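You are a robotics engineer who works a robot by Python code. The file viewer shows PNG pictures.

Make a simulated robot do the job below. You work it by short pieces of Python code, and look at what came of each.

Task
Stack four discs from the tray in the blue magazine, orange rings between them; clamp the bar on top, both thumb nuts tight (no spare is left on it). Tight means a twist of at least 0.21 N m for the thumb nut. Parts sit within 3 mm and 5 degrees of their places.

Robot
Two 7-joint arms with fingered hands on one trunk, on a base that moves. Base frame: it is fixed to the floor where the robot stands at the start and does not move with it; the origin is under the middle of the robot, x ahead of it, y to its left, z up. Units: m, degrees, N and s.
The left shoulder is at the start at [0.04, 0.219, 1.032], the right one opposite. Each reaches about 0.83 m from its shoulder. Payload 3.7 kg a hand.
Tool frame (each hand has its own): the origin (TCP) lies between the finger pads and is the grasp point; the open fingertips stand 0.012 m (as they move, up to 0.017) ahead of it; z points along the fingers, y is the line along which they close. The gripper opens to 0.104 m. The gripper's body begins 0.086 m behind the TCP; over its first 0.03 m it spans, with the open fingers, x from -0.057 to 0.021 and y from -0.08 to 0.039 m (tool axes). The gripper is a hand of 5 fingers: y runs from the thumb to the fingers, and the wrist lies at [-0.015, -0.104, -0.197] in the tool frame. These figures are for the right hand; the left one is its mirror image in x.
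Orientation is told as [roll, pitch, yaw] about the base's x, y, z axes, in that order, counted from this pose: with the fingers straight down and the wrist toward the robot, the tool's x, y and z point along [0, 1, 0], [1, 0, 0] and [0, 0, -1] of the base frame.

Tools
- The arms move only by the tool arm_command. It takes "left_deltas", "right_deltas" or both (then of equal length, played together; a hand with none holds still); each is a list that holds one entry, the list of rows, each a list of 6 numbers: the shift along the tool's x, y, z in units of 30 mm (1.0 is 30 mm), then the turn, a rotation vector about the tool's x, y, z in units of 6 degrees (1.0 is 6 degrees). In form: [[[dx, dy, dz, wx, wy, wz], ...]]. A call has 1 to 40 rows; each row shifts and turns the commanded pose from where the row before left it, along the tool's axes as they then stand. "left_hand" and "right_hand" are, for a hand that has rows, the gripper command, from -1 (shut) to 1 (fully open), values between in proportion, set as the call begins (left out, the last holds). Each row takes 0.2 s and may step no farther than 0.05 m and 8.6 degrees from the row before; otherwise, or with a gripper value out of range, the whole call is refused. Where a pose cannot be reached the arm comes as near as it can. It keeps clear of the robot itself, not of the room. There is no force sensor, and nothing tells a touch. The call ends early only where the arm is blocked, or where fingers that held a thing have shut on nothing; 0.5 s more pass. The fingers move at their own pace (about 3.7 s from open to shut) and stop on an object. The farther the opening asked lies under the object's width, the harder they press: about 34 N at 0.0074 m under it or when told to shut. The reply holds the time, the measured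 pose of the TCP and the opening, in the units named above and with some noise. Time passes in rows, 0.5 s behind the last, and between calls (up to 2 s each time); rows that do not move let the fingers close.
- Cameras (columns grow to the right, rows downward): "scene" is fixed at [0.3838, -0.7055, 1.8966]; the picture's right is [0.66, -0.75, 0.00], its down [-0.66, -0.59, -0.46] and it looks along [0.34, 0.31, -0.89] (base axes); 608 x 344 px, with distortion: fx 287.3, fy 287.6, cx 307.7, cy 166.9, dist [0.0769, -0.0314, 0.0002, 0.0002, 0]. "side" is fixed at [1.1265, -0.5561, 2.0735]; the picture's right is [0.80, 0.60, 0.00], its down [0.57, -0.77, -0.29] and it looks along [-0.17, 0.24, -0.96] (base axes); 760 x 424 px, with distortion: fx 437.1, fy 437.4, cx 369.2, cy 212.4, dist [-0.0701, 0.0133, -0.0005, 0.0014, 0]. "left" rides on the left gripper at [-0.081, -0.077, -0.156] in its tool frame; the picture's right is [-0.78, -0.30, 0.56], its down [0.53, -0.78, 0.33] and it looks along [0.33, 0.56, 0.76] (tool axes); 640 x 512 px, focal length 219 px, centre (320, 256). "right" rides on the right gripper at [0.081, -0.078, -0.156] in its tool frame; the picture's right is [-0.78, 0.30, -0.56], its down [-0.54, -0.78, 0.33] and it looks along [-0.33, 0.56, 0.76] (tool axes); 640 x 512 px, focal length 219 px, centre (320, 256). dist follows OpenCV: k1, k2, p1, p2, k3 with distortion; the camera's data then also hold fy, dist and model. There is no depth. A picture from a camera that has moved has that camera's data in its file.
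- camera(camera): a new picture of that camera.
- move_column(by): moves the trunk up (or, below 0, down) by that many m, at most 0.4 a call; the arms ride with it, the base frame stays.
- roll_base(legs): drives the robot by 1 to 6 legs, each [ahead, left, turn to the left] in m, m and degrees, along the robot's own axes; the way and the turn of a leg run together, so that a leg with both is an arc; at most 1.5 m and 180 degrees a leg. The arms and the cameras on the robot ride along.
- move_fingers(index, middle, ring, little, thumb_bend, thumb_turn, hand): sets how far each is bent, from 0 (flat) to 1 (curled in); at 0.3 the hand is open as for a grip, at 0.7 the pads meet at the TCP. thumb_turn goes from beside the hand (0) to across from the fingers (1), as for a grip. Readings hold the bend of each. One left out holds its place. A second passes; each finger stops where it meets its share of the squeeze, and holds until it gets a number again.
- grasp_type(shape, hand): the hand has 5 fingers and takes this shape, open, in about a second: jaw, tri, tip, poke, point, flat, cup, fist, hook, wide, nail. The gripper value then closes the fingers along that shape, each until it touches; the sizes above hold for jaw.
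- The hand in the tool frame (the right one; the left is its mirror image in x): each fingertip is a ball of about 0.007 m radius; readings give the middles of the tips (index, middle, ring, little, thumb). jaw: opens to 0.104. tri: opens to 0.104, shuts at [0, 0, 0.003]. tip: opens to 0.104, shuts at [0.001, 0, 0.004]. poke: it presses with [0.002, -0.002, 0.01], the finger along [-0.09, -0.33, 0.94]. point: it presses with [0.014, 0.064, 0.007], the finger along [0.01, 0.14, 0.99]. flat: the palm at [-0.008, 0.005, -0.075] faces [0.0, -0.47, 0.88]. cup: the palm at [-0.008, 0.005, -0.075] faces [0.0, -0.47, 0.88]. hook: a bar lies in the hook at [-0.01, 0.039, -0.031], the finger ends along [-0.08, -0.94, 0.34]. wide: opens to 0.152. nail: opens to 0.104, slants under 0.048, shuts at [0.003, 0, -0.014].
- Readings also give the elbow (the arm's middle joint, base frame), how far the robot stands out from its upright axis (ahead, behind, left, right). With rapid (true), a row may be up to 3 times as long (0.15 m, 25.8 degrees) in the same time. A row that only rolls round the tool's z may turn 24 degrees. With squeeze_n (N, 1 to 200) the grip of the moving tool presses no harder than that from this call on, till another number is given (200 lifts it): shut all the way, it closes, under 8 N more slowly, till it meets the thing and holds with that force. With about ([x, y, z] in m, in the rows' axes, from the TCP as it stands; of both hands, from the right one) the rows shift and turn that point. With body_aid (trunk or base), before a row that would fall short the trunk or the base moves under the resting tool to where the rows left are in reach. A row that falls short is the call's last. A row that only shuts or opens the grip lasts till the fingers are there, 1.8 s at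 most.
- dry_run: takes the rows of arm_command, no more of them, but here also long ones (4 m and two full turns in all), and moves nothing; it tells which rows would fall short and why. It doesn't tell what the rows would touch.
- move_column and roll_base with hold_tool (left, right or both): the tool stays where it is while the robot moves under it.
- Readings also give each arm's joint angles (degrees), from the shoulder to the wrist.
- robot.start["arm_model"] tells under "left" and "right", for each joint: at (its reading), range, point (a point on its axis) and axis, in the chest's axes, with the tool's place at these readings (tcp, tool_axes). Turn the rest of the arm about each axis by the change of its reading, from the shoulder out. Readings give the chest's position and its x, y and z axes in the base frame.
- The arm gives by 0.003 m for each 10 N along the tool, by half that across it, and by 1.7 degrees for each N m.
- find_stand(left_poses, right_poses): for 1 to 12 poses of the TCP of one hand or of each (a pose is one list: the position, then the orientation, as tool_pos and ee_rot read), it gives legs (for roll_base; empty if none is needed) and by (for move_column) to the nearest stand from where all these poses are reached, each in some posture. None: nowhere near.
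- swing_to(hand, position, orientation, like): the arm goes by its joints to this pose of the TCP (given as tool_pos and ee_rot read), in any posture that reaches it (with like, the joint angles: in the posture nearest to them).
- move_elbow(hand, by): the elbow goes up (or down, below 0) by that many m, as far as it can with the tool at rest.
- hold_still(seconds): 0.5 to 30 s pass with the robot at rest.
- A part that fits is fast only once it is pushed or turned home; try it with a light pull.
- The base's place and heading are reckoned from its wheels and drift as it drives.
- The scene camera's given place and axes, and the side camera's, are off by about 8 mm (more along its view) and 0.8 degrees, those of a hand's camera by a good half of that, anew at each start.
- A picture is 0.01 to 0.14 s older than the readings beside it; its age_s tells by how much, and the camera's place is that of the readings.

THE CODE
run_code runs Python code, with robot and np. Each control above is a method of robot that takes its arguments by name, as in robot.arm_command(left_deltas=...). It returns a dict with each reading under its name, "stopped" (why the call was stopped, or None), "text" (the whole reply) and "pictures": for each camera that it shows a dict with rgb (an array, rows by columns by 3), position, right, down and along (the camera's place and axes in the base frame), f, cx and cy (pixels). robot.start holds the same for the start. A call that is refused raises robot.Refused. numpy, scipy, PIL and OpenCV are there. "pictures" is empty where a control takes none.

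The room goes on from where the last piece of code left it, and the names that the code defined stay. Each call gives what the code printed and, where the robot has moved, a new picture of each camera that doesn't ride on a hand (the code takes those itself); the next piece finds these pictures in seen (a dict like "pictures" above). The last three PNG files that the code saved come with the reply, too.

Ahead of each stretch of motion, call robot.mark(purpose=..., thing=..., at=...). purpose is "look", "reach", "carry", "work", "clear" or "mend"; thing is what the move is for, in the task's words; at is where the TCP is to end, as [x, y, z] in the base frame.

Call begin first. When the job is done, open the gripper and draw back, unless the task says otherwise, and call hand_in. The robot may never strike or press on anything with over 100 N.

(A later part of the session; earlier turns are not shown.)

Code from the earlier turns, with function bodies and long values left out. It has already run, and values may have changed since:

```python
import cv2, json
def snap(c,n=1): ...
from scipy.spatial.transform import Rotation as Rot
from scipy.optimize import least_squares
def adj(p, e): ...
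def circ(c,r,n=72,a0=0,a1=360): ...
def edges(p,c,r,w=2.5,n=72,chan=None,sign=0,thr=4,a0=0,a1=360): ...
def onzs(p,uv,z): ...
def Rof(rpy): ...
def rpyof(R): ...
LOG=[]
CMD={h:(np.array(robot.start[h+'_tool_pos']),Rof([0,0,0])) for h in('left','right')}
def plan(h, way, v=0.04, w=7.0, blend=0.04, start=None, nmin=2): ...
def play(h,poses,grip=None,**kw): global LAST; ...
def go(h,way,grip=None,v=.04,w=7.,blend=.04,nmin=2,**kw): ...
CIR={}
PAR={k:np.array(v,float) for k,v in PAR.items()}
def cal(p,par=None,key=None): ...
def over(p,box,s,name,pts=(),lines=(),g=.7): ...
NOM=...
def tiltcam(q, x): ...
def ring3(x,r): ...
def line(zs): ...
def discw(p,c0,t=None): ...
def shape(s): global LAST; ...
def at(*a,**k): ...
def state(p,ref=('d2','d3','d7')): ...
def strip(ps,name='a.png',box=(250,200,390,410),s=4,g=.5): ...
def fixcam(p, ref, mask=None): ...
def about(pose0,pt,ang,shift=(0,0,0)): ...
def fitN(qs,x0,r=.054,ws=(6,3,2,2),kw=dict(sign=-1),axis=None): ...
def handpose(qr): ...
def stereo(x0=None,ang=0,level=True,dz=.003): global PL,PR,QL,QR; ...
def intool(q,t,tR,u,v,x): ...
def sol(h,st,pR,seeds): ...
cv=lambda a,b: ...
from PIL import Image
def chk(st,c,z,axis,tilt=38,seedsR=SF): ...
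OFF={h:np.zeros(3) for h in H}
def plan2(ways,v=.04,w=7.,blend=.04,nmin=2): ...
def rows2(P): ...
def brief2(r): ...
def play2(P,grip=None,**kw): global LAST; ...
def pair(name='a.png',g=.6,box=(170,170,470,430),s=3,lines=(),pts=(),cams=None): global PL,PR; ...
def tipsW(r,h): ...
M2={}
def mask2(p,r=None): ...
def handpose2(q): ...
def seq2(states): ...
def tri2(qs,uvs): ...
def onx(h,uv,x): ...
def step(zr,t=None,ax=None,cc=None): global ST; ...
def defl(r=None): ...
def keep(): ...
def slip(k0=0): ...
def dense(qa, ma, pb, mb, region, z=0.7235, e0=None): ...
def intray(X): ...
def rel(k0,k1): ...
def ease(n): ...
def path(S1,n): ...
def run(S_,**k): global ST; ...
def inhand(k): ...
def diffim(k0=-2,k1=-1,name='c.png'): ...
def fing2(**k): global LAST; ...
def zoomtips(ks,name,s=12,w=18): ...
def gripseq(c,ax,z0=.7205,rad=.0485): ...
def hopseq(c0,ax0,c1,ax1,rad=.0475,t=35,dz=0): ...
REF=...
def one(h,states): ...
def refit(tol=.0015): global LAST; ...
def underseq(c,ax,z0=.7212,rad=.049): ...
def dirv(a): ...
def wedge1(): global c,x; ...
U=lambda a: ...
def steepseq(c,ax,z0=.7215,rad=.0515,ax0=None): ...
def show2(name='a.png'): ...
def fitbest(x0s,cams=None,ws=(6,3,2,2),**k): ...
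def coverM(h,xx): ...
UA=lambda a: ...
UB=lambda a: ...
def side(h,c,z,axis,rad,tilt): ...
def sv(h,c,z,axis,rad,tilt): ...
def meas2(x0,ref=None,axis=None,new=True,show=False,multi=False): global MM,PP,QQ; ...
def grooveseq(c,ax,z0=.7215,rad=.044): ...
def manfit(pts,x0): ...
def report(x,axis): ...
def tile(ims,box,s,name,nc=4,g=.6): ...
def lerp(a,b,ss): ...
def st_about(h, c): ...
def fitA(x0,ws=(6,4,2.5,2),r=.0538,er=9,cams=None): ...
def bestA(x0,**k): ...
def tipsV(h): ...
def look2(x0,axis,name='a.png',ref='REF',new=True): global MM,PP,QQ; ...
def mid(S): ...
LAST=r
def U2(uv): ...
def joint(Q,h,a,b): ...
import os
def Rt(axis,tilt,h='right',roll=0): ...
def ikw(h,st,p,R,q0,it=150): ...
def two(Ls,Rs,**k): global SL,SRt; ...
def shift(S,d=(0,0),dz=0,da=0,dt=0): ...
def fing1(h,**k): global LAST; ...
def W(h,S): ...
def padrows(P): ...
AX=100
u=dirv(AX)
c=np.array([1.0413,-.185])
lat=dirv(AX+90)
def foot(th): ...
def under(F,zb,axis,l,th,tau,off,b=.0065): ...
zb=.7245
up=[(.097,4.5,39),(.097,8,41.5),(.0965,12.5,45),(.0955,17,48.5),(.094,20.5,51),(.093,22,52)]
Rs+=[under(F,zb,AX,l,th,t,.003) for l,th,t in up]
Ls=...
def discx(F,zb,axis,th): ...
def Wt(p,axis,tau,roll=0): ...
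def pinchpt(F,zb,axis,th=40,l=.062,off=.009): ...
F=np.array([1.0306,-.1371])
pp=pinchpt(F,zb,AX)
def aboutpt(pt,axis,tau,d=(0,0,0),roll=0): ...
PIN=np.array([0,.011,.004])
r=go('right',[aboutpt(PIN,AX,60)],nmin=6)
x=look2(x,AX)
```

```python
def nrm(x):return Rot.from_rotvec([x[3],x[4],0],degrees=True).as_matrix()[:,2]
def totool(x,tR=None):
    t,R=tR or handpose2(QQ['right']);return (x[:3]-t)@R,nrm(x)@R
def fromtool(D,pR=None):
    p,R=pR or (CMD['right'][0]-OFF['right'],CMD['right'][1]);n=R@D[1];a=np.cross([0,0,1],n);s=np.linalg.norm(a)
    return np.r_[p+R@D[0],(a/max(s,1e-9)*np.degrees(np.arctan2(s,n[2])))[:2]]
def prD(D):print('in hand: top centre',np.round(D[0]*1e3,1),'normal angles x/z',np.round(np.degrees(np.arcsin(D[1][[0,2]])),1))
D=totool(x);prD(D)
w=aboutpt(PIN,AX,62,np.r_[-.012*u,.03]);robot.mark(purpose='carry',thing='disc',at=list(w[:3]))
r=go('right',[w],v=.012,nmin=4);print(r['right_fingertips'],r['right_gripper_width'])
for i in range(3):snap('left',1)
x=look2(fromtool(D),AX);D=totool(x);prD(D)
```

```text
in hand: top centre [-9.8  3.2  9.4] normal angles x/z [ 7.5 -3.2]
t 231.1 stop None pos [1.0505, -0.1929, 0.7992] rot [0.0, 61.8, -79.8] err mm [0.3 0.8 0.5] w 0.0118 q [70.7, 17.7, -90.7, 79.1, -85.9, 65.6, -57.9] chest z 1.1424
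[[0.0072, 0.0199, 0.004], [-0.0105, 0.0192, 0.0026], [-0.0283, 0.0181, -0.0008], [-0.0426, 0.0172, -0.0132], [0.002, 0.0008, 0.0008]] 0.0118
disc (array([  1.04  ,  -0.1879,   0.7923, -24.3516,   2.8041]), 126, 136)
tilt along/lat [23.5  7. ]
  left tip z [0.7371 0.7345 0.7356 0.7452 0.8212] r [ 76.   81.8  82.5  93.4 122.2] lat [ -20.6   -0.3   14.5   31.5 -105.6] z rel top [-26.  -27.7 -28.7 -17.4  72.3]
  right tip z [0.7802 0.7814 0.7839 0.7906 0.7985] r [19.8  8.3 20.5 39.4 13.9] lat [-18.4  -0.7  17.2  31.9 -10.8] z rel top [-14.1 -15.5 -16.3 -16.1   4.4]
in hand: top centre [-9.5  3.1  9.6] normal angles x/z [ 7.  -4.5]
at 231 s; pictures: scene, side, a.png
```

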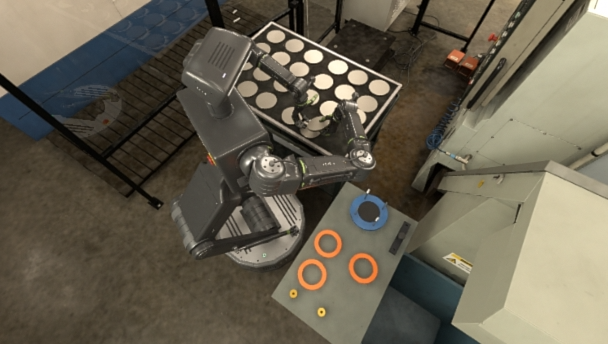

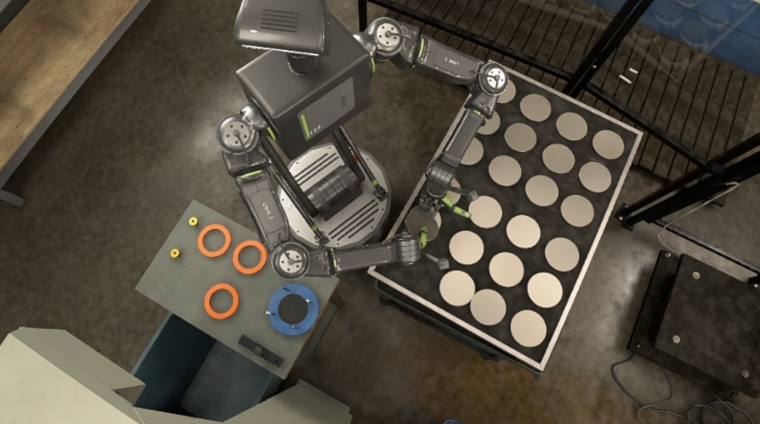

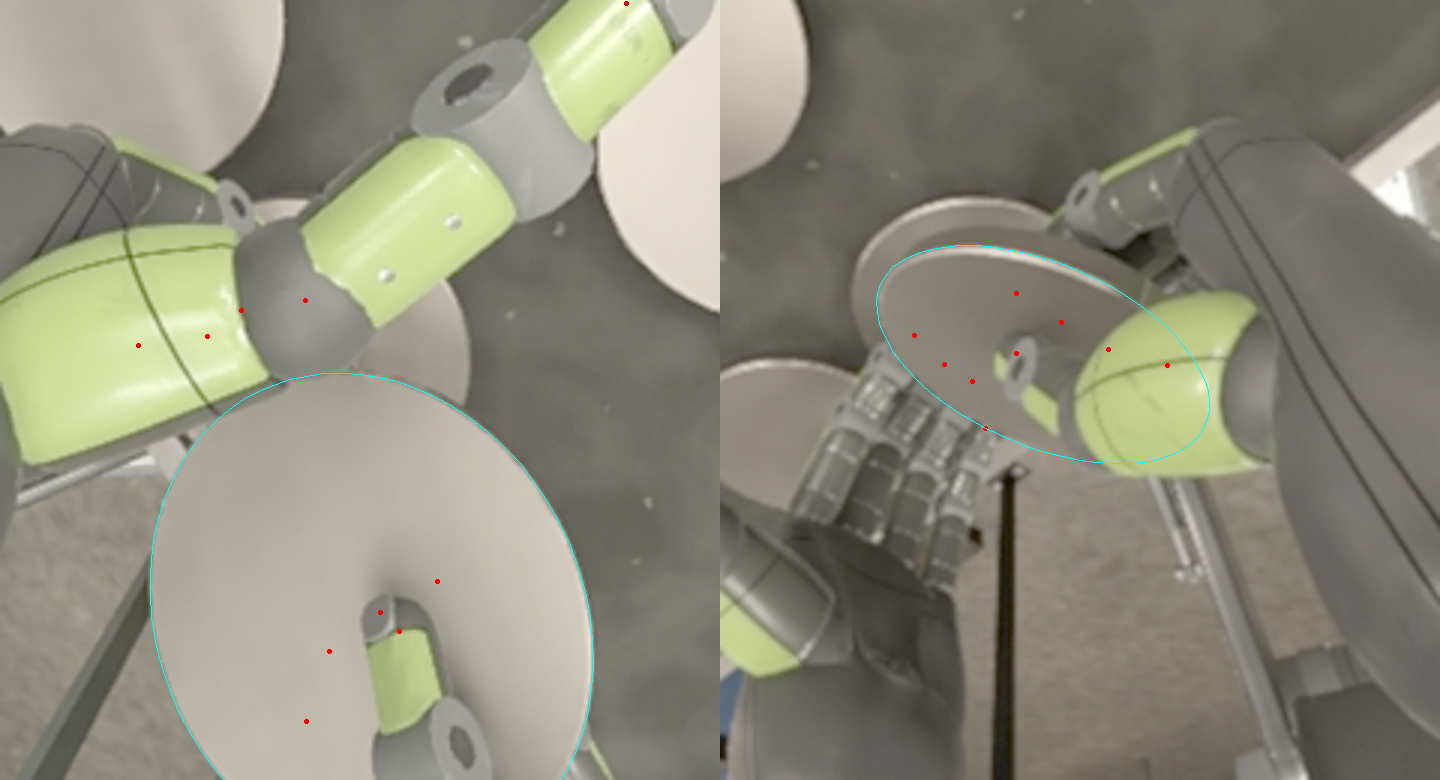

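```python
print(CIR);print({k:np.round(v,4) for k,v in PAR.items() if not k.startswith('d')});print(REF)
MAG=dict(c=np.array(PAR['mag']),a=53.8,R=.060)
def posts(M=None):
    M=M or MAG;return [(M['c']+M['R']*dirv(M['a']+90*i),.828 if i%2==0 else .813) for i in range(4)]
def maglines(M=None):
    M=M or MAG;return [circ([*M['c'],.732],.078,73,0,359.9),circ([*M['c'],.737],.0455,73,0,359.9)]+[np.array([[*p,.732],[*p,z]]) for p,z in posts(M)]
def camat(h,p,R):
    tc=adj(NOM[h],PAR['m_'+h]);q=dict(QQ[h]);q['position']=p+R@tc['position']
    for k in('right','down','along'):q[k]=R@tc[k]
    return q
ims=[]
for d in[(0.04,.11),(0.02,.05),(0,0)]:
    R=Rt(99,58);p=np.r_[MAG['c']+d,.875]-R@D[0];q=camat('right',p,R);over(q,(120,60,520,460),1,'t.png',(),maglines(),.6);ims.append(np.array(Image.open('t.png')))
os.remove('t.png');Image.fromarray(np.hstack(ims)).save('a.png')
```

```text
{'d1': ['d1', 'zd', 'rd', {'sign': -1}], 'd2': ['d2', 'zd', 'rd', {'sign': -1}], 'd3': ['d3', 'zd', 'rd', {'sign': -1}], 'd4': ['d4', 'zd', 'rd', {'sign': -1}], 'd5': ['d5', 'zd', 'rd', {'sign': -1}], 'd6': ['d6', 'zd', 'rd', {'sign': -1}], 'd7': ['d7', 'zd', 'rd', {'sign': -1}], 'd8': ['d8', 'zd', 'rd', {'sign': -1}], 'd9': ['d9', 'zd', 'rd', {'sign': -1}], 'd10': ['d10', 'zd', 'rd', {'sign': -1}], 'd11': ['d11', 'zd', 'rd', {'sign': -1}], 'd12': ['d12', 'zd', 'rd', {'sign': -1}], 'd13': ['d13', 'zd', 'rd', {'sign': -1}], 'd14': ['d14', 'zd', 'rd', {'sign': -1}], 'd15': ['d15', 'zd', 'rd', {'sign': -1}], 'd16': ['d16', 'zd', 'rd', {'sign': -1}], 'd17': ['d17', 'zd', 'rd', {'sign': -1}], 'd18': ['d18', 'zd', 'rd', {'sign': -1}], 'd19': ['d19', 'zd', 'rd', {'sign': -1}], 'd20': ['d20', 'zd', 'rd', {'sign': -1}], 'd21': ['d21', 'zd', 'rd', {'sign': -1}], 'd22': ['d22', 'zd', 'rd', {'sign': -1}], 'd23':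 ['d23', 'zd', 'rd', {'sign': -1}], 'd24': ['d24', 'zd', 'rd', {'sign': -1}], 'r1o': ['r1', 'zr', 'ro', {'sign': -1, 'chan': [1, 0, 0]}], 'r1i': ['r1', 'zr', 'ri', {'sign': 1, 'chan': [1, 0, 0]}], 'r2o': ['r2', 'zr', 'ro', {'sign': -1, 'chan': [1, 0, 0]}], 'r2i': ['r2', 'zr', 'ri', {'sign': 1, 'chan': [1, 0, 0]}], 'r3o': ['r3', 'zr', 'ro', {'sign': -1, 'chan': [1, 0, 0]}], 'r3i': ['r3', 'zr', 'ri', {'sign': 1, 'chan': [1, 0, 0]}], 'nut1': ['nut1', 'zn', 'rn', {'sign': -1, 'chan': [1, 0, 0]}], 'nut2': ['nut2', 'zn', 'rn', {'sign': -1, 'chan': [1, 0, 0]}], 'pad': ['mag', 'zpad', 'rpad', {'sign': 1, 'chan': [0, 0, 1]}], 'plate': ['mag', 'zpl', 'rpl', {'sign': -1, 'chan': [-1, 0, 1]}]}
{'zd': array([0.724]), 'rd': array([0.0539]), 'zr': array([0.7286]), 'ro': array([0.0539]), 'ri': array([0.0377]), 'zn': array([0.7358]), 'rn': array([0.0138]), 'zpad': array([0.7365]), 'rpad': array([0.0455]), 'zpl': array([0.7326]), 'rpl': array([0.0779]), 'r1': array([ 0.5302, -0.6103]), 'r2': array([ 0.6585, -0.5803]), 'r3': array([ 0.6793, -0.7383]), 'nut1': array([ 0.4344, -0.6051]), 'nut2': array([ 0.4591, -0.7183]), 'mag': array([ 0.8735, -0.621 ]), 'm_scene': array([-0.0013,  0.0025,  0.0129,  0.0165,  0.0027, -0.0117]), 'b_scene': array([0.1764]), 'm_side': array([ 0.0043, -0.001 , -0.0036, -0.0038, -0.0123,  0.0031]), 'b_side': array([0.2032]), 'm_left': array([ 0.0028, -0.0043,  0.0027,  0.0014,  0.003 ,  0.0031]), 'b_left': array([0.378]), 'm_right': array([-0.0009, -0.0038, -0.0044, -0.0024, -0.0024,  0.0018]), 'b_right': array([0.5104]), 'v_L0': array([ 0.0012, -0.    ,  0.0002,  0.0001, -0.0003, -0.0005]), 'v_R0': array([-0.0004, -0.0001,  0.0001,  0.0011,  0.0008,  0.0011]), 'v_L1': array([-0.0009, -0.0002, -0.0004, -0.0002, -0.0008,  0.0008]), 'v_R1': array([ 0.0005,  0.0004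,  0.0001,  0.0005,  0.0005, -0.0005]), 'v_L2': array([-0.0001,  0.0006, -0.0001, -0.0008,  0.001 ,  0.0002]), 'v_R2': array([-0.0005,  0.0002,  0.0003, -0.0021, -0.0001, -0.0007]), 'v_L3': array([ 0.0003,  0.    ,  0.0001,  0.0006,  0.0004, -0.0004]), 'v_R3': array([ 0.0008, -0.0005, -0.0008,  0.    ,  0.0003, -0.0008]), 'p_sp1': array([ 1.1201, -0.1461,  0.7136]), 'p_sp2': array([ 1.1108, -0.2429,  0.7144]), 'p_sp3': array([ 1.0021, -0.2406,  0.7153]), 'p_sp4': array([ 0.9838, -0.1144,  0.7148]), 'v_R5': array([ 0.0007, -0.0002,  0.0003, -0.0003, -0.0014,  0.0008]), 'v_RA': array([-0.0005,  0.0005, -0.0001, -0.0004, -0.0015,  0.0007]), 'v_RC': array([-0.0002, -0.0012, -0.0001,  0.0005,  0.0006, -0.0004])}
['d4', 'd5', 'd6', 'd7', 'd9', 'd10', 'd11', 'd12', 'd13', 'd14', 'd15', 'd16', 'd17', 'd18', 'd19', 'd20', 'd21', 'd22', 'd23', 'd24']
at 231 s; pictures: a.png
```

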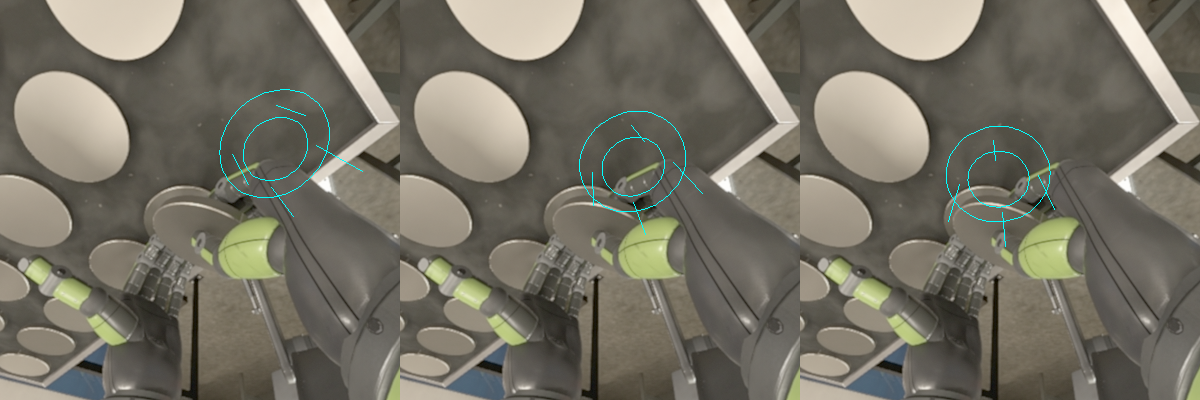

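```python
def Wd(cw,axis,tau,roll=0,D_=None):
    D_=D_ or D;return Wt(np.array(cw)-Rt(axis,tau,'right',roll)@D_[0],axis,tau,roll)
w=Wd(np.r_[MAG['c']+[.035,.125],.875],99,60)
robot.mark(purpose='carry',thing='disc',at=list(Wd(np.r_[MAG['c'],.78],99,55)[:3]))
r=go('right',[Wd([1.02,-.25,.85],100,62),w],v=.035,blend=.06);print(r['right_fingertips'],r['right_gripper_width'])
snap('right',1);pm=snap('right',4);q=cal(pm);VM=[(q,LAST)]
over(q,(260,100,520,340),5,'a.png',(),maglines()+[ring3(fromtool(D,handpose2(q)),.054)],.7)
```

```text
t 234.7 stop None pos [0.9183, -0.5021, 0.8827] rot [-0.3, 60.4, -81.1] err mm [-1.1 -0.6  0.2] w 0.0122 q [76.5, 69.3, -85.6, 100.7, -72.8, 80.3, -85.5] chest z 1.141
[[0.0039, 0.0191, 0.0043], [-0.011, 0.0176, 0.0032], [-0.0285, 0.0166, 0.0], [-0.043, 0.0161, -0.0122], [0.0008, 0.0007, -0.0002]] 0.0122
at 235 s; pictures: scene, side, a.png
```

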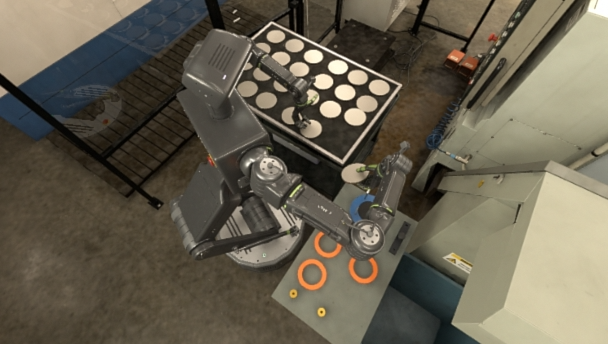

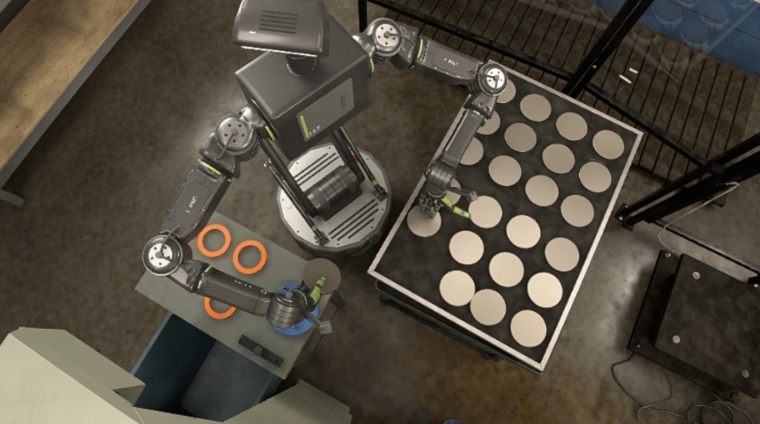

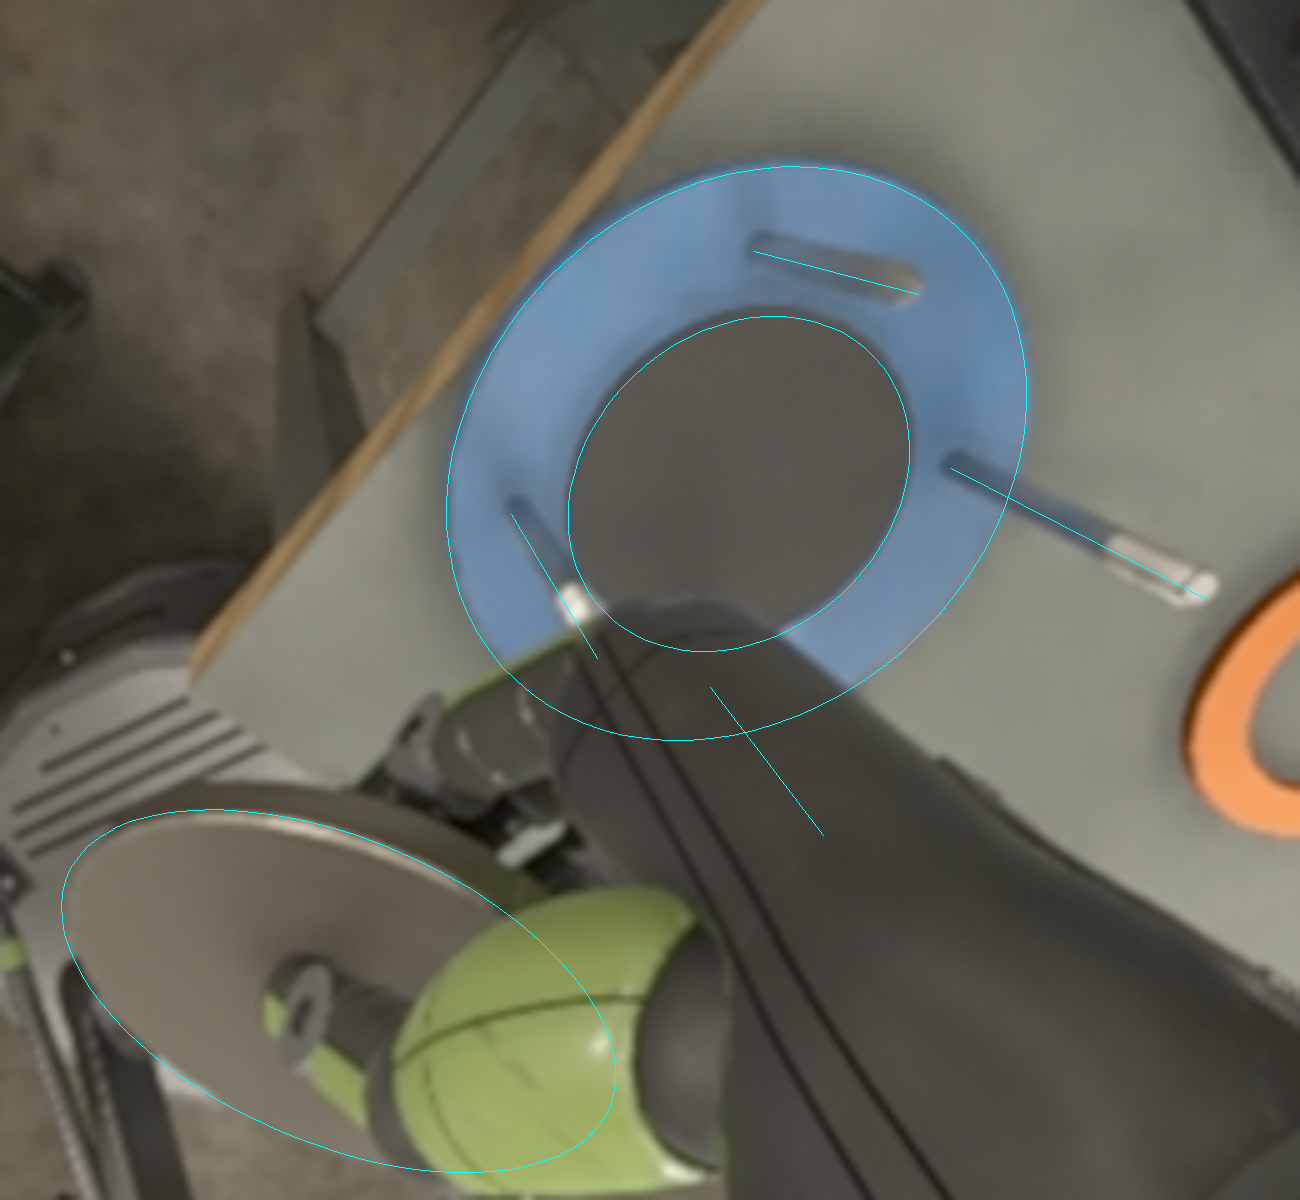

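```python
Z=lambda uv,box=(260,100),s=5:np.array(uv,float)/s+box-.5
B=onzs(q,Z([(516,507),(955,463),(760,244)]),.7326)[:,:2];print(B)
cc=(B[0]+B[1])/2;print(cc,np.linalg.norm(B-cc,axis=1),np.degrees(np.arctan2(*(B-cc).T[::-1])))
print(onzs(q,Z([(1203,587)]),.828),onzs(q,Z([(912,285)]),.813))
def fitcirc(q,c,z,r,mask=None,free_r=True,**kw):
    c=np.array(c,float)
    for w in(4,2,2):
        e=edges(q,np.r_[c,z],r,w=w,n=120,**kw)
        if mask is not None:e=e[mask[e[:,1].round().astype(int),e[:,0].round().astype(int)]==0]
        X=onzs(q,e,z)[:,:2];s=least_squares(lambda a:(np.linalg.norm(X-a[:2],axis=1)-(a[2] if free_r else r))*1e3,np.r_[c,r],loss='cauchy',f_scale=.5,x_scale=.001);c=s.x[:2];r=s.x[2] if free_r else r
    return c,r,int((np.abs(s.fun)<.8).sum()),len(X)
print(fitcirc(q,MAG['c'],.7365,.0455,M2['right'],sign=1,chan=[0,0,1]),fitcirc(q,MAG['c'],.7326,.078,M2['right'],sign=-1,chan=[-1,0,1]))
sdq=cal(snap('side',4));scq=cal(snap('scene',4))
x0=fromtool(D,handpose2(q));zs=lambda q:np.zeros(q['rgb'].shape[:2],np.uint8)
er=lambda m:cv2.erode(m,np.ones((9,9),np.uint8))
for cams in([(q,er(M2['right']))],[(q,er(M2['right'])),(sdq,zs(sdq)),(scq,zs(scq))]):
    o=fitA(x0,ws=(2,2,2),cams=cams);print(o);prD(totool(o[0],handpose2(q)))
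over(sdq,(250,240,370,350),7,'a.png',(),maglines()+[ring3(x0,.054)],.7)
```

```text
[[ 0.91   -0.5748]
 [ 0.8393 -0.6707]
 [ 0.9227 -0.6582]]
[ 0.8747 -0.6227] [0.0595 0.0595 0.0597] [  53.6144 -126.3856  -36.4857]
[[ 0.8411 -0.6698  0.828 ]] [[ 0.9242 -0.6564  0.813 ]]
(array([ 0.8749, -0.6221]), np.float64(0.04627014369839291), 86, 90) (array([ 0.875 , -0.6219]), np.float64(0.0782177358421151), 69, 84)
(array([  0.9048,  -0.4916,   0.8673, -23.9788,   3.0548]), 54, 57)
in hand: top centre [-12.9   8.   18.1] normal angles x/z [ 6.7 -6.2]
(array([  0.9065,  -0.4945,   0.8728, -24.8206,   3.873 ]), 303, 350)
in hand: top centre [-11.6   4.7  12.7] normal angles x/z [ 7.6 -5.5]
at 235 s; pictures: a.png
```

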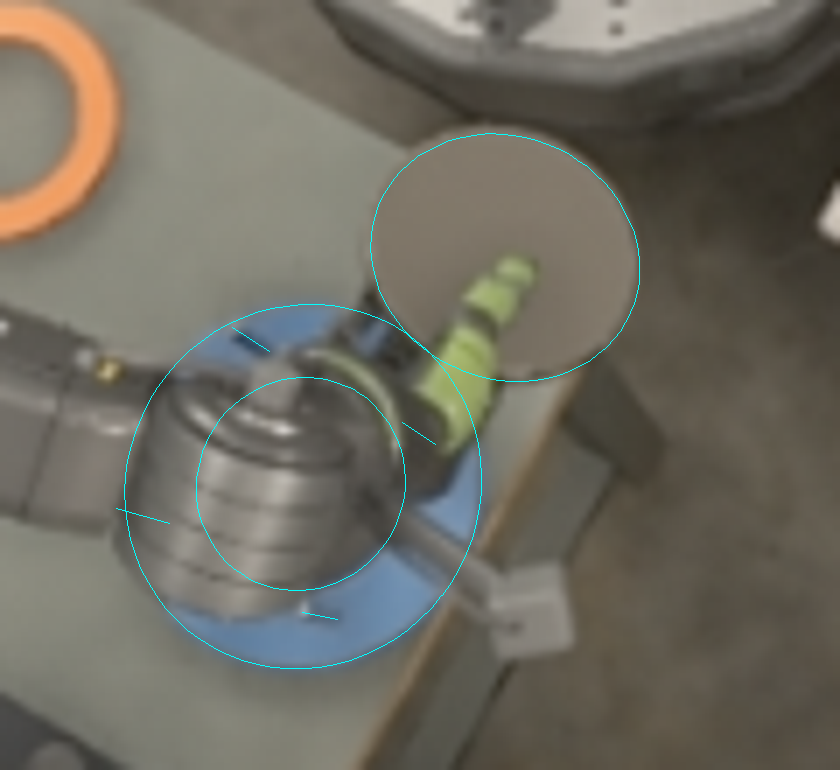

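```python
MAG=dict(c=np.array([.8748,-.6222]),a=53.6,R=.0596);GA=98.6
D=(np.array([-.0098,.0026,.010]),np.array([np.sin(np.radians(7.2)),0,np.sin(np.radians(-5.3))]));D[1][1]=-np.sqrt(1-D[1]@D[1])
def handS(T):
    # spheres (tool frame) of the right hand from its fingertip readings
    T=np.array(T);out=[]
    MCP=np.array([[.0135,.024,-.072],[-.008,.027,-.072],[-.029,.024,-.074],[-.0485,.018,-.079]])
    for i in range(4):
        t=T[i];k=(t[1]-.024);s=[1,1.12,1.02,.8][i]
        dip=t+[0,(.0085-.13*k)*s,(-.0125-.08*k)*s];pip=t+[0,(.0145-.48*k)*s,(-.0345-.14*k)*s]
        dip[0]=t[0]+.25*(MCP[i,0]-t[0]);pip[0]=t[0]+.5*(MCP[i,0]-t[0])
        J=[np.r_[t,.0067],np.r_[dip,.0076],np.r_[pip,.0087],np.r_[MCP[i],.0102],np.r_[MCP[i]*[.95,1,1]+[0,-.022,-.042],.0102]]
        for a,b in zip(J,J[1:]):out+=[a+f*(b-a) for f in np.linspace(0,1,8)]
    t=T[4];J=[np.r_[t,.0075],np.r_[t+[0,-.010,-.017],.010],np.r_[0,-.035+.5*t[1],-.04,.013],np.r_[0,-.04,-.085,.018]]
    for a,b in zip(J,J[1:]):out+=[a+f*(b-a) for f in np.linspace(0,1,8)]
    return np.array(out)
def postclear(X,rad):
    o=[]
    for p,z in posts():
        d=np.hypot(np.linalg.norm(X[:,:2]-p,axis=1),np.maximum(X[:,2]-(z-.003),0))-.004-rad;o.append(d.min())
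    return np.array(o)*1e3
def clear(w,T,D_=None):
    p,R=np.array(w[:3])-OFF['right'],Rof(w[3:]);S=handS(T);X=p+S[:,:3]@R.T;a=postclear(X,S[:,3]);low=(X[:,2]-S[:,3]).min()
    if D_ is None:return a,low
    xx=fromtool(D_,(p,R));E=ring3(xx,.054);E=np.vstack([E,E-nrm(xx)*.0097]);return a,low,postclear(E,0),E[:,2].min()
T=LAST['right_fingertips'];g=dirv(GA);gl=dirv(GA+90)
for tau in(45,52,58):
  for psi in(0,6,12,18,24):
    best=None
    for e in np.arange(-.010,.0101,.001):
        for l in np.arange(-.010,.0101,.001):
            th=np.radians(85-tau);cw=np.r_[MAG['c']+e*g+l*gl,.737+.054*np.sin(th)+.0097*np.cos(th)]
            o=[clear(Wd(cw+[0,0,dz],GA+psi,tau),T,D) for dz in(0,)]
            m=min(min(k[0].min(),k[2].min()) for k in o)
            if best is None or m>best[0]:best=(m,e,l,o[0])
    print(tau,psi,np.round(best[0],1),np.round(np.array(best[1:3])*1e3),np.round(best[3][0],1),round(best[3][1],4),np.round(best[3][2],1),round(best[3][3],4))
```

```text
45 0 2.2 [ 5. -8.] [36.7 51.9  2.4  3.5] 0.7648 [ 2.6  7.4 14.4  2.2] 0.7369
45 6 2.9 [ 2. -3.] [40.3 54.7  2.9  3.5] 0.7648 [6.7 8.  8.  2.9] 0.7369
45 12 2.5 [1. 2.] [42.4 56.   2.5  2.5] 0.7648 [9.  7.3 3.5 5.9] 0.7369
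45 18 0.5 [2. 8.] [43.7 51.1  0.8  0.5] 0.7648 [10.6  4.4  0.6 11.5] 0.7369
45 24 0.1 [-10.  10.] [53.1 57.7  2.2  3. ] 0.7648 [20.  15.   0.1  5.4] 0.7369
52 0 1.8 [-10. -10.] [51.3 65.7  6.8  3.9] 0.7577 [11.5 18.6  3.9  1.8] 0.7368
52 6 2.8 [ 4. -3.] [40.5 52.5  3.   3. ] 0.7577 [2.8 4.2 8.  3. ] 0.7368
52 12 2.2 [2. 2.] [43.6 54.6  2.6  2.2] 0.7577 [6.4 3.5 2.9 5.1] 0.7368
52 18 0.1 [3. 8.] [45.4 51.3  1.1  0.6] 0.7577 [ 8.7  0.2  0.1 10.5] 0.7368
52 24 1.1 [-10.  10.] [55.6 58.6  2.6  3.2] 0.7577 [18.9 11.3  1.1  4. ] 0.7368
58 0 2.8 [-10. -10.] [52.  65.1  6.8  3.7] 0.7503 [ 9.1 17.5  3.3  2.8] 0.7366
58 6 2.1 [ 3. -2.] [42.5 52.4  2.1  4.1] 0.7503 [2.3 2.9 5.6 2.1] 0.7366
58 12 1.8 [1. 1.] [44.4 55.3  3.6  1.8] 0.7503 [5.2 3.1 1.8 2.7] 0.7366
58 18 0.2 [-10.   8.] [56.1 61.4  0.3  7.1] 0.7503 [17.5  9.   0.2  1.3] 0.7366
58 24 2.3 [-10.  10.] [56.  59.4  2.7  3.2] 0.7503 [18.1  8.6  2.3  3.1] 0.7366
at 235 s; pictures: none, as the robot has not moved
```

```python
PSI=8;TAU=50
cxy=MAG['c']+.002*g-.0013*gl
r=go('right',[Wd(np.r_[cxy+.03*g,.876],GA+PSI-1,TAU+2),Wd(np.r_[cxy,.862],GA+PSI,TAU)],v=.03,blend=.02);print(r['right_fingertips'],r['right_gripper_width'])
def rview(name='a.png',box=(220,140,460,360),s=5,extra=(),n=4,hand=False,g=.7):
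    global q
    snap('right',1);q=cal(snap('right',n));t,R=handpose2(q)
    over(q,box,s,name,[t+np.array(LAST['right_fingertips'])@R.T]+([t+handS(LAST['right_fingertips'])[::8,:3]@R.T] if hand else []),maglines()+[e(q) if callable(e) else e for e in extra],g);return q
heldline=lambda q:ring3(fromtool(D,handpose2(q)),.054)
q=rview(extra=[heldline],hand=True);VM.append((q,LAST))
```

```text
t 236.5 stop None pos [0.888, -0.623, 0.8699] rot [0.2, 50.1, -73.2] err mm [ 0.6  0.3 -0.5] w 0.0119 q [76.1, 75.6, -84.3, 91.0, -81.0, 85.9, -107.0] chest z 1.1408
[[0.0039, 0.0191, 0.0043], [-0.011, 0.0176, 0.0032], [-0.0274, 0.0164, 0.0005], [-0.043, 0.0161, -0.0122], [-0.0002, 0.0006, 0.0001]] 0.0119
at 237 s; pictures: scene, side, a.png
```

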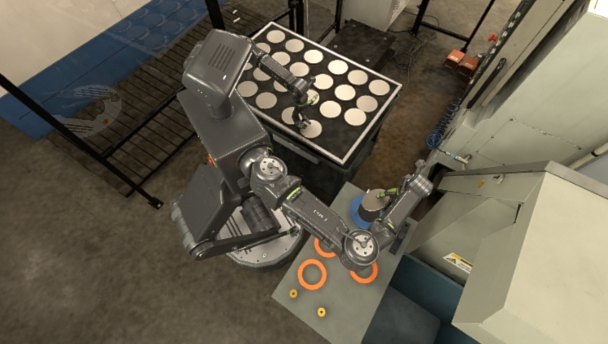

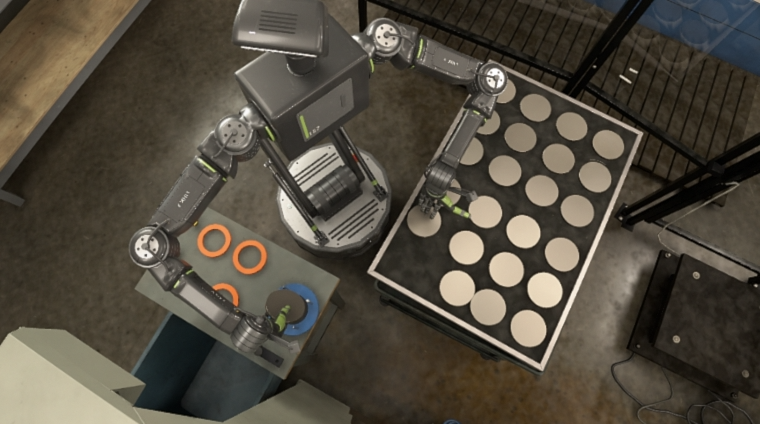

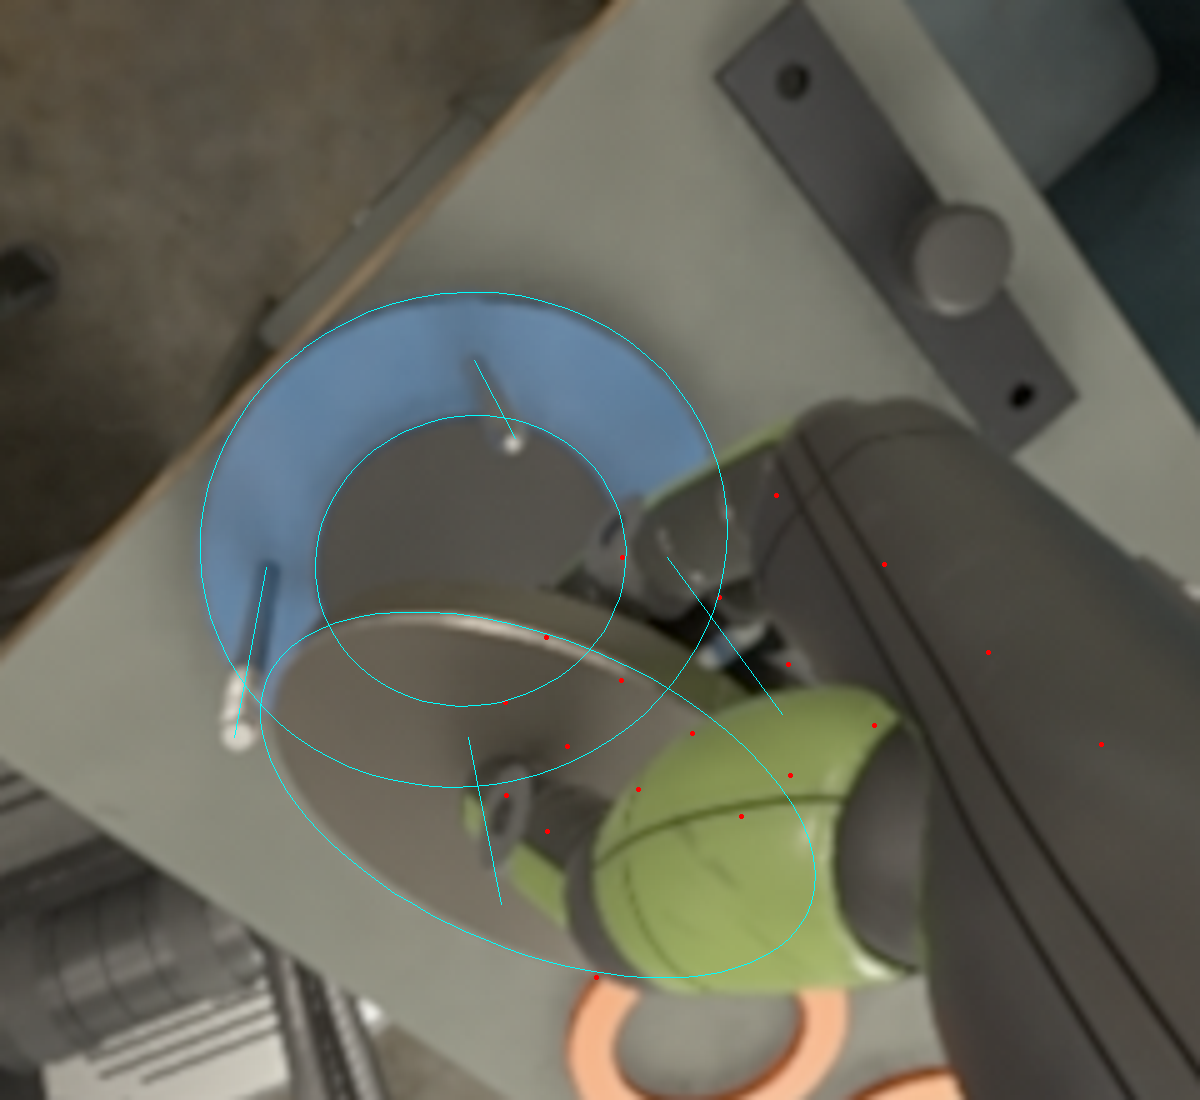

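```python
def fitheld(q,D0,T,ws=(4,2,2),mask=None,gap=.0044):
    t,R=handpose2(q);x=fromtool(D0,(t,R));th=t+R@np.array(T[4]);mask=er(M2['right']) if mask is None else mask
    for w in ws:
        o=tiltcam(q,x);e=edges(o,[0,0,0],.0538,w=w,n=150,sign=0,thr=2.);e=e[mask[e[:,1].round().astype(int),e[:,0].round().astype(int)]==0]
        f=lambda uv:np.linalg.norm(onzs(o,uv,0)[:,:2],axis=1);gg=.1/np.hypot(f(e+[.1,0])-f(e),f(e+[0,.1])-f(e));x0=x.copy()
        s=least_squares(lambda x:np.r_[(np.linalg.norm(onzs(tiltcam(q,x),e,0)[:,:2],axis=1)-.0538)*gg,np.ones(20)*((th-x[:3])@nrm(x)-gap)*500,(x[3:]-x0[3:])*.1],x,loss='cauchy',f_scale=.35*w/2,x_scale=[.001]*3+[1,1]);x=s.x
    Dn=totool(x,(t,R));print(int((np.abs(s.fun[:len(e)])<.7).sum()),len(e),end=' ');prD(Dn);return Dn
T=LAST['right_fingertips']
fitheld(QQ['right'],D,LOG[-3]['right_fingertips']);fitheld(VM[0][0],D,VM[0][1]['right_fingertips']);Dn=fitheld(q,D,T)
print(fitcirc(q,MAG['c'],.7365,.0455,M2['right'],sign=1,chan=[0,0,1]),fitcirc(q,MAG['c'],.7326,.078,M2['right'],sign=-1,chan=[-1,0,1]))
print(onzs(q,Z([(238,737)],(220,140)),.828),onzs(q,Z([(512,443)],(220,140)),.813),posts())
print(tri2([VM[0][0],q],[Z((912,285)),Z((512,443),(220,140))]))
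print(handpose2(q)[0]-(CMD['right'][0]-OFF['right']))
```

```text
52 69 in hand: top centre [-10.2   1.5  13.5] normal angles x/z [11.8 -5.6]
55 58 in hand: top centre [-10.5   3.1   8.2] normal angles x/z [ 6.6 -4.8]
59 65 in hand: top centre [-11.1   2.8   9. ] normal angles x/z [ 8.1 -4.7]
(array([ 0.8757, -0.622 ]), np.float64(0.04494217077651812), 47, 50) (array([ 0.8749, -0.6214]), np.float64(0.07747652230545243), 55, 60)
[[ 0.9099 -0.5749  0.828 ]] [[ 0.9224 -0.6564  0.813 ]] [(array([ 0.9102, -0.5742]), 0.828), (array([ 0.8268, -0.5868]), 0.813), (array([ 0.8394, -0.6702]), 0.828), (array([ 0.9228, -0.6576]), 0.813)]
(array([ 0.9229, -0.6566,  0.8118]), [array([0.2, 0.9]), array([-0.2, -0.7])])
[ 0.0007  0.0018 -0.0009]
at 237 s; pictures: none, as the robot has not moved
```

```python
D=Dn
def contactz(cxy,axis,tau,ztop,Rsup,D_=None,roll=0):
    # height of the top-face centre at which the held disc touches a round support
    D_=D_ or D;w=Wd(np.r_[cxy,0],axis,tau,roll,D_);xx=fromtool(D_,(w[:3]-OFF['right'],Rof(w[3:])))
    E=np.vstack([ring3(xx,rr) for rr in np.linspace(.03,.0535,24)])-nrm(xx)*.0097;E=E[np.linalg.norm(E[:,:2]-MAG['c'],axis=1)<Rsup];return ztop-E[:,2].min()
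def bestplace(T,ztop,Rsup,psi,tau):
    best=None
    for e in np.arange(-.004,.0061,.0005):
        for l in np.arange(-.005,.0051,.0005):
            cx=MAG['c']+e*g+l*gl;z=contactz(cx,GA+psi,tau,ztop,Rsup) if best is None else best[4]
            o=clear(Wd(np.r_[cx,z],GA+psi,tau),T,D);m=min(o[0].min(),o[2].min())
            if best is None or m>best[0]:best=(m,e,l,o,z)
    cx=MAG['c']+best[1]*g+best[2]*gl;z=contactz(cx,GA+psi,tau,ztop,Rsup)
    print(psi,tau,'clear',round(best[0],1),'e,l',np.round(np.array(best[1:3])*1e3,1),np.round(best[3][0],1),np.round(best[3][2],1),'z',round(z,4));return cx,z,best[0]
for ps in(6,10):bestplace(T,.7365,.0455,ps,TAU)
cxy,zc,_=bestplace(T,.7365,.0455,PSI,TAU)
CO=np.array([-.0003,-.0008])
r=go('right',[Wd(np.r_[cxy+CO,.85],GA+PSI,TAU),Wd(np.r_[cxy+CO,zc+.0015],GA+PSI,TAU)],v=.011,blend=.005);print(r['right_fingertips'],r['right_gripper_width'])
q=rview(extra=[heldline]);VM.append((q,LAST));Dn=fitheld(q,D,LAST['right_fingertips'])
```

```text
6 50 clear 2.7 e,l [ 3. -2.] [40.5 52.6  3.1  2.7] [5.3 4.9 7.4 3.1] z 0.7759
10 50 clear 2.7 e,l [1.  1.5] [43.4 54.3  2.7  2.7] [8.2 5.1 3.2 4.1] z 0.7759
8 50 clear 2.9 e,l [ 1.  -0.5] [42.6 54.4  3.2  2.9] [7.5 5.8 4.6 3. ] z 0.7758
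t 239.0 stop None pos [0.8864, -0.623, 0.7843] rot [0.0, 50.2, -73.3] err mm [-1.   0.9 -0.9] w 0.0113 q [69.6, 71.6, -91.2, 85.3, -81.9, 73.1, -110.7] chest z 1.1413
[[0.0039, 0.0191, 0.0043], [-0.0115, 0.0178, 0.0041], [-0.0274, 0.0164, 0.0005], [-0.043, 0.0161, -0.0122], [-0.0002, 0.0, 0.0004]] 0.0113
66 69 in hand: top centre [-10.6   2.3   8.6] normal angles x/z [ 7.7 -4.7]
at 239 s; pictures: scene, side, a.png
```

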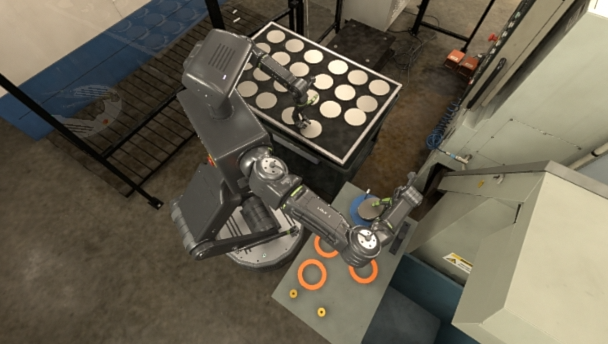

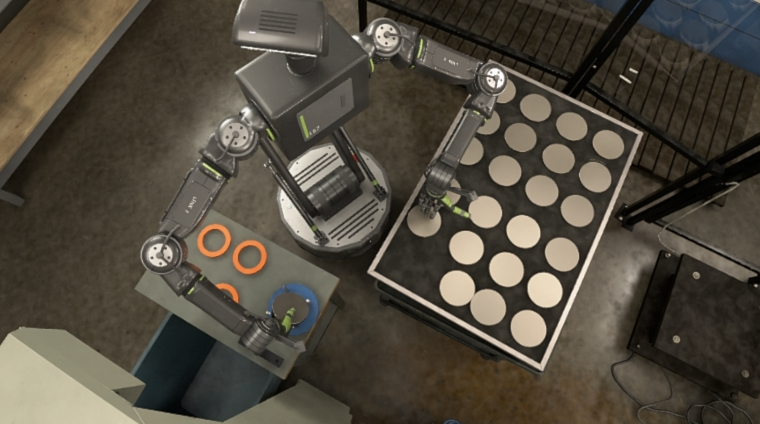

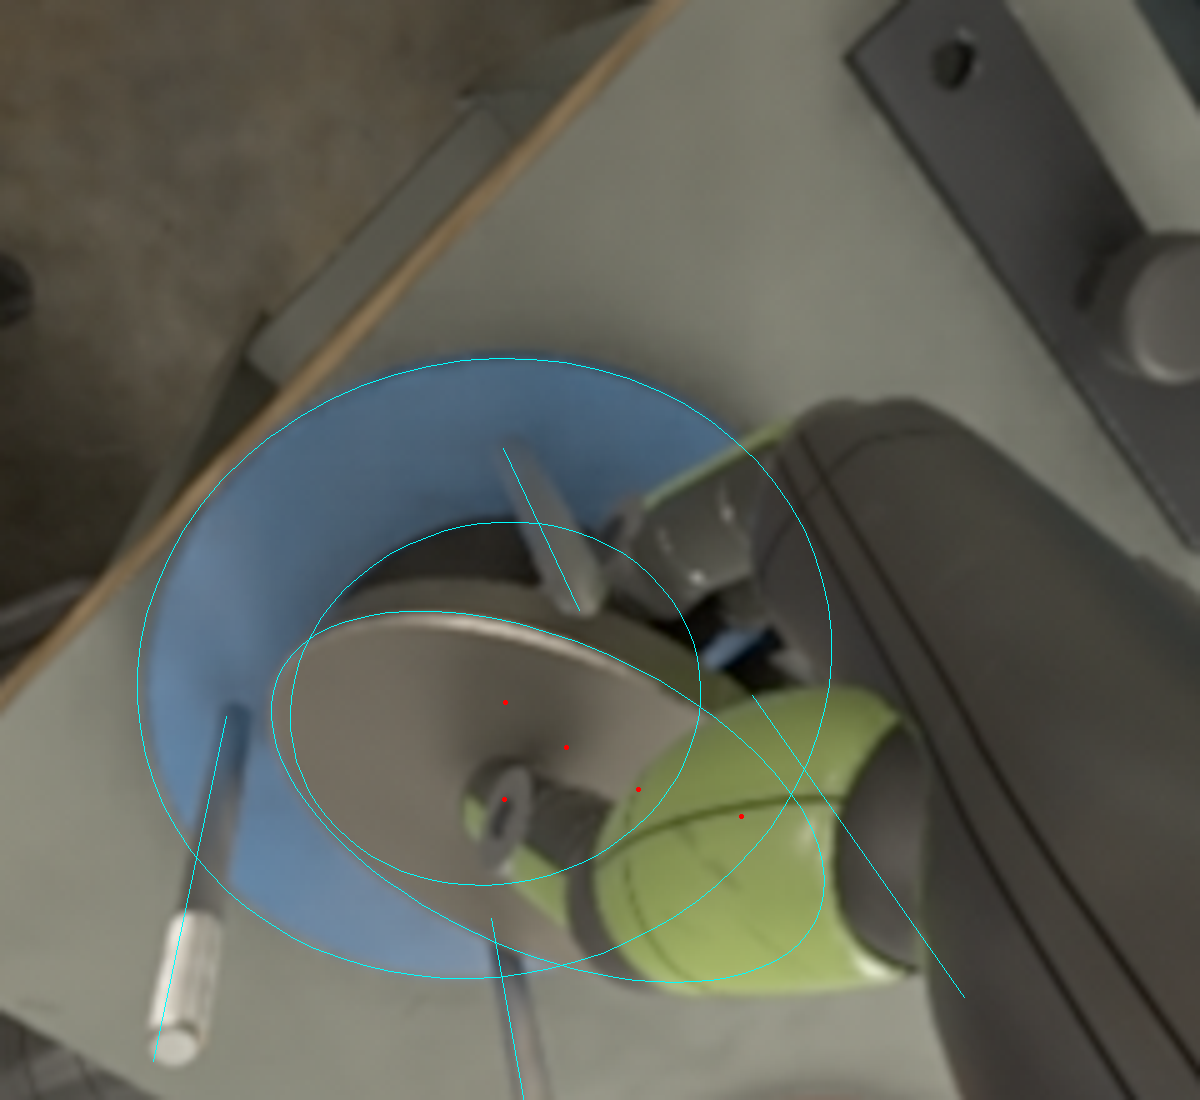

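```python
print(fitcirc(q,MAG['c'],.7326,.078,M2['right'],free_r=False,sign=-1,chan=[-1,0,1]),onzs(q,Z([(176,1046)],(220,140)),.828),onzs(q,Z([(236,715)],(220,140)),.7326),handpose2(q)[0]-(CMD['right'][0]-OFF['right']))
T17=np.array([[.0058,.0175,.004],[-.0114,.0175,.004],[-.028,.018,0],[-.0422,.019,-.0123],[0,-.0175,.002]]);TP17=np.array([-.0028,.0175,.004])
def tipW(a,l,z,axis,tau,tp=TP17):return Wt(np.r_[MAG['c']-a*g+l*gl,z]-Rt(axis,tau)@tp,axis,tau)
def exitway(prof,CO):
    way=[]
    for a,z,tau,psi in prof:
        ls=np.arange(-.025,.0,.0005);l=ls[np.argmax([clear(tipW(min(a,.05),l,z,GA+psi,tau),T17)[0].min() for l in ls])];w=tipW(a,l,z,GA+psi,tau);o=clear(w,T17);print('  ',a,z,tau,round(l,4),np.round(o[0][2:],1),round(o[1],4));way.append(w+np.r_[CO,0,0,0,0])
    return way
p,R=CMD['right'];t0=p-OFF['right']+R@TP17;print(-(t0[:2]-MAG['c'])@g,(t0[:2]-MAG['c'])@gl,t0[2])
CO=np.array([-.0003,-.0015])
way=exitway([(.024,.7615,48,8),(.038,.751,42,7),(.048,.744,37,6),(.054,.7412,35,6),(.064,.7412,35,6),(.078,.748,35,6)],CO)
```

```text
(array([ 0.8745, -0.6241]), 0.078, 61, 67) [[ 0.9102 -0.5783  0.828 ]] [[ 0.9094 -0.5764  0.7326]] [-0.0003 -0.0006 -0.0006]
0.011728222183959431 -0.010119317055846561 0.7692580167552817
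   0.024 0.7615 48 -0.011 [5.3 5. ] 0.7548
   0.038 0.751 42 -0.011 [9.3 9.3] 0.7443
   0.048 0.744 37 -0.009 [14.  14.3] 0.7373
   0.054 0.7412 35 -0.0085 [18.6 16.7] 0.7345
   0.064 0.7412 35 -0.0085 [26.8 16.1] 0.7345
   0.078 0.748 35 -0.0085 [34.9 18.9] 0.7413
at 239 s; pictures: none, as the robot has not moved
```

```python
CO=np.array([0,-.0013])
w0=aboutpt(PIN,GA+PSI,TAU,np.r_[.002*g,-.002])
P0=plan('right',[w0],nmin=5);P1=plan('right',way,v=.0055,w=3,blend=.006,start=P0[-1]);print(len(P1))
robot.mark(purpose='clear',thing='disc',at=list(way[-1][:3]))
r=play('right',P0+P1,grip=-.6);print(r['right_fingertips'],r['right_gripper_width'])
q=rview(box=(160,170,420,420),extra=[circ([*MAG['c'],.7463],.054,73,0,359.9)]);VM.append((q,LAST))
```

```text
17
t 244.3 stop None pos [0.8941, -0.6873, 0.7618] rot [-0.3, 35.1, -75.4] err mm [-0.6  0.2  0.5] w 0.0221 q [69.0, 72.3, -92.3, 84.0, -96.4, 66.8, -105.6] chest z 1.1419
[[0.0062, 0.0187, 0.0042], [-0.0112, 0.0175, 0.0043], [-0.0268, 0.0176, -0.0002], [-0.0425, 0.0204, -0.0119], [-0.0011, -0.0173, 0.0032]] 0.0221
at 244 s; pictures: scene, side, a.png
```

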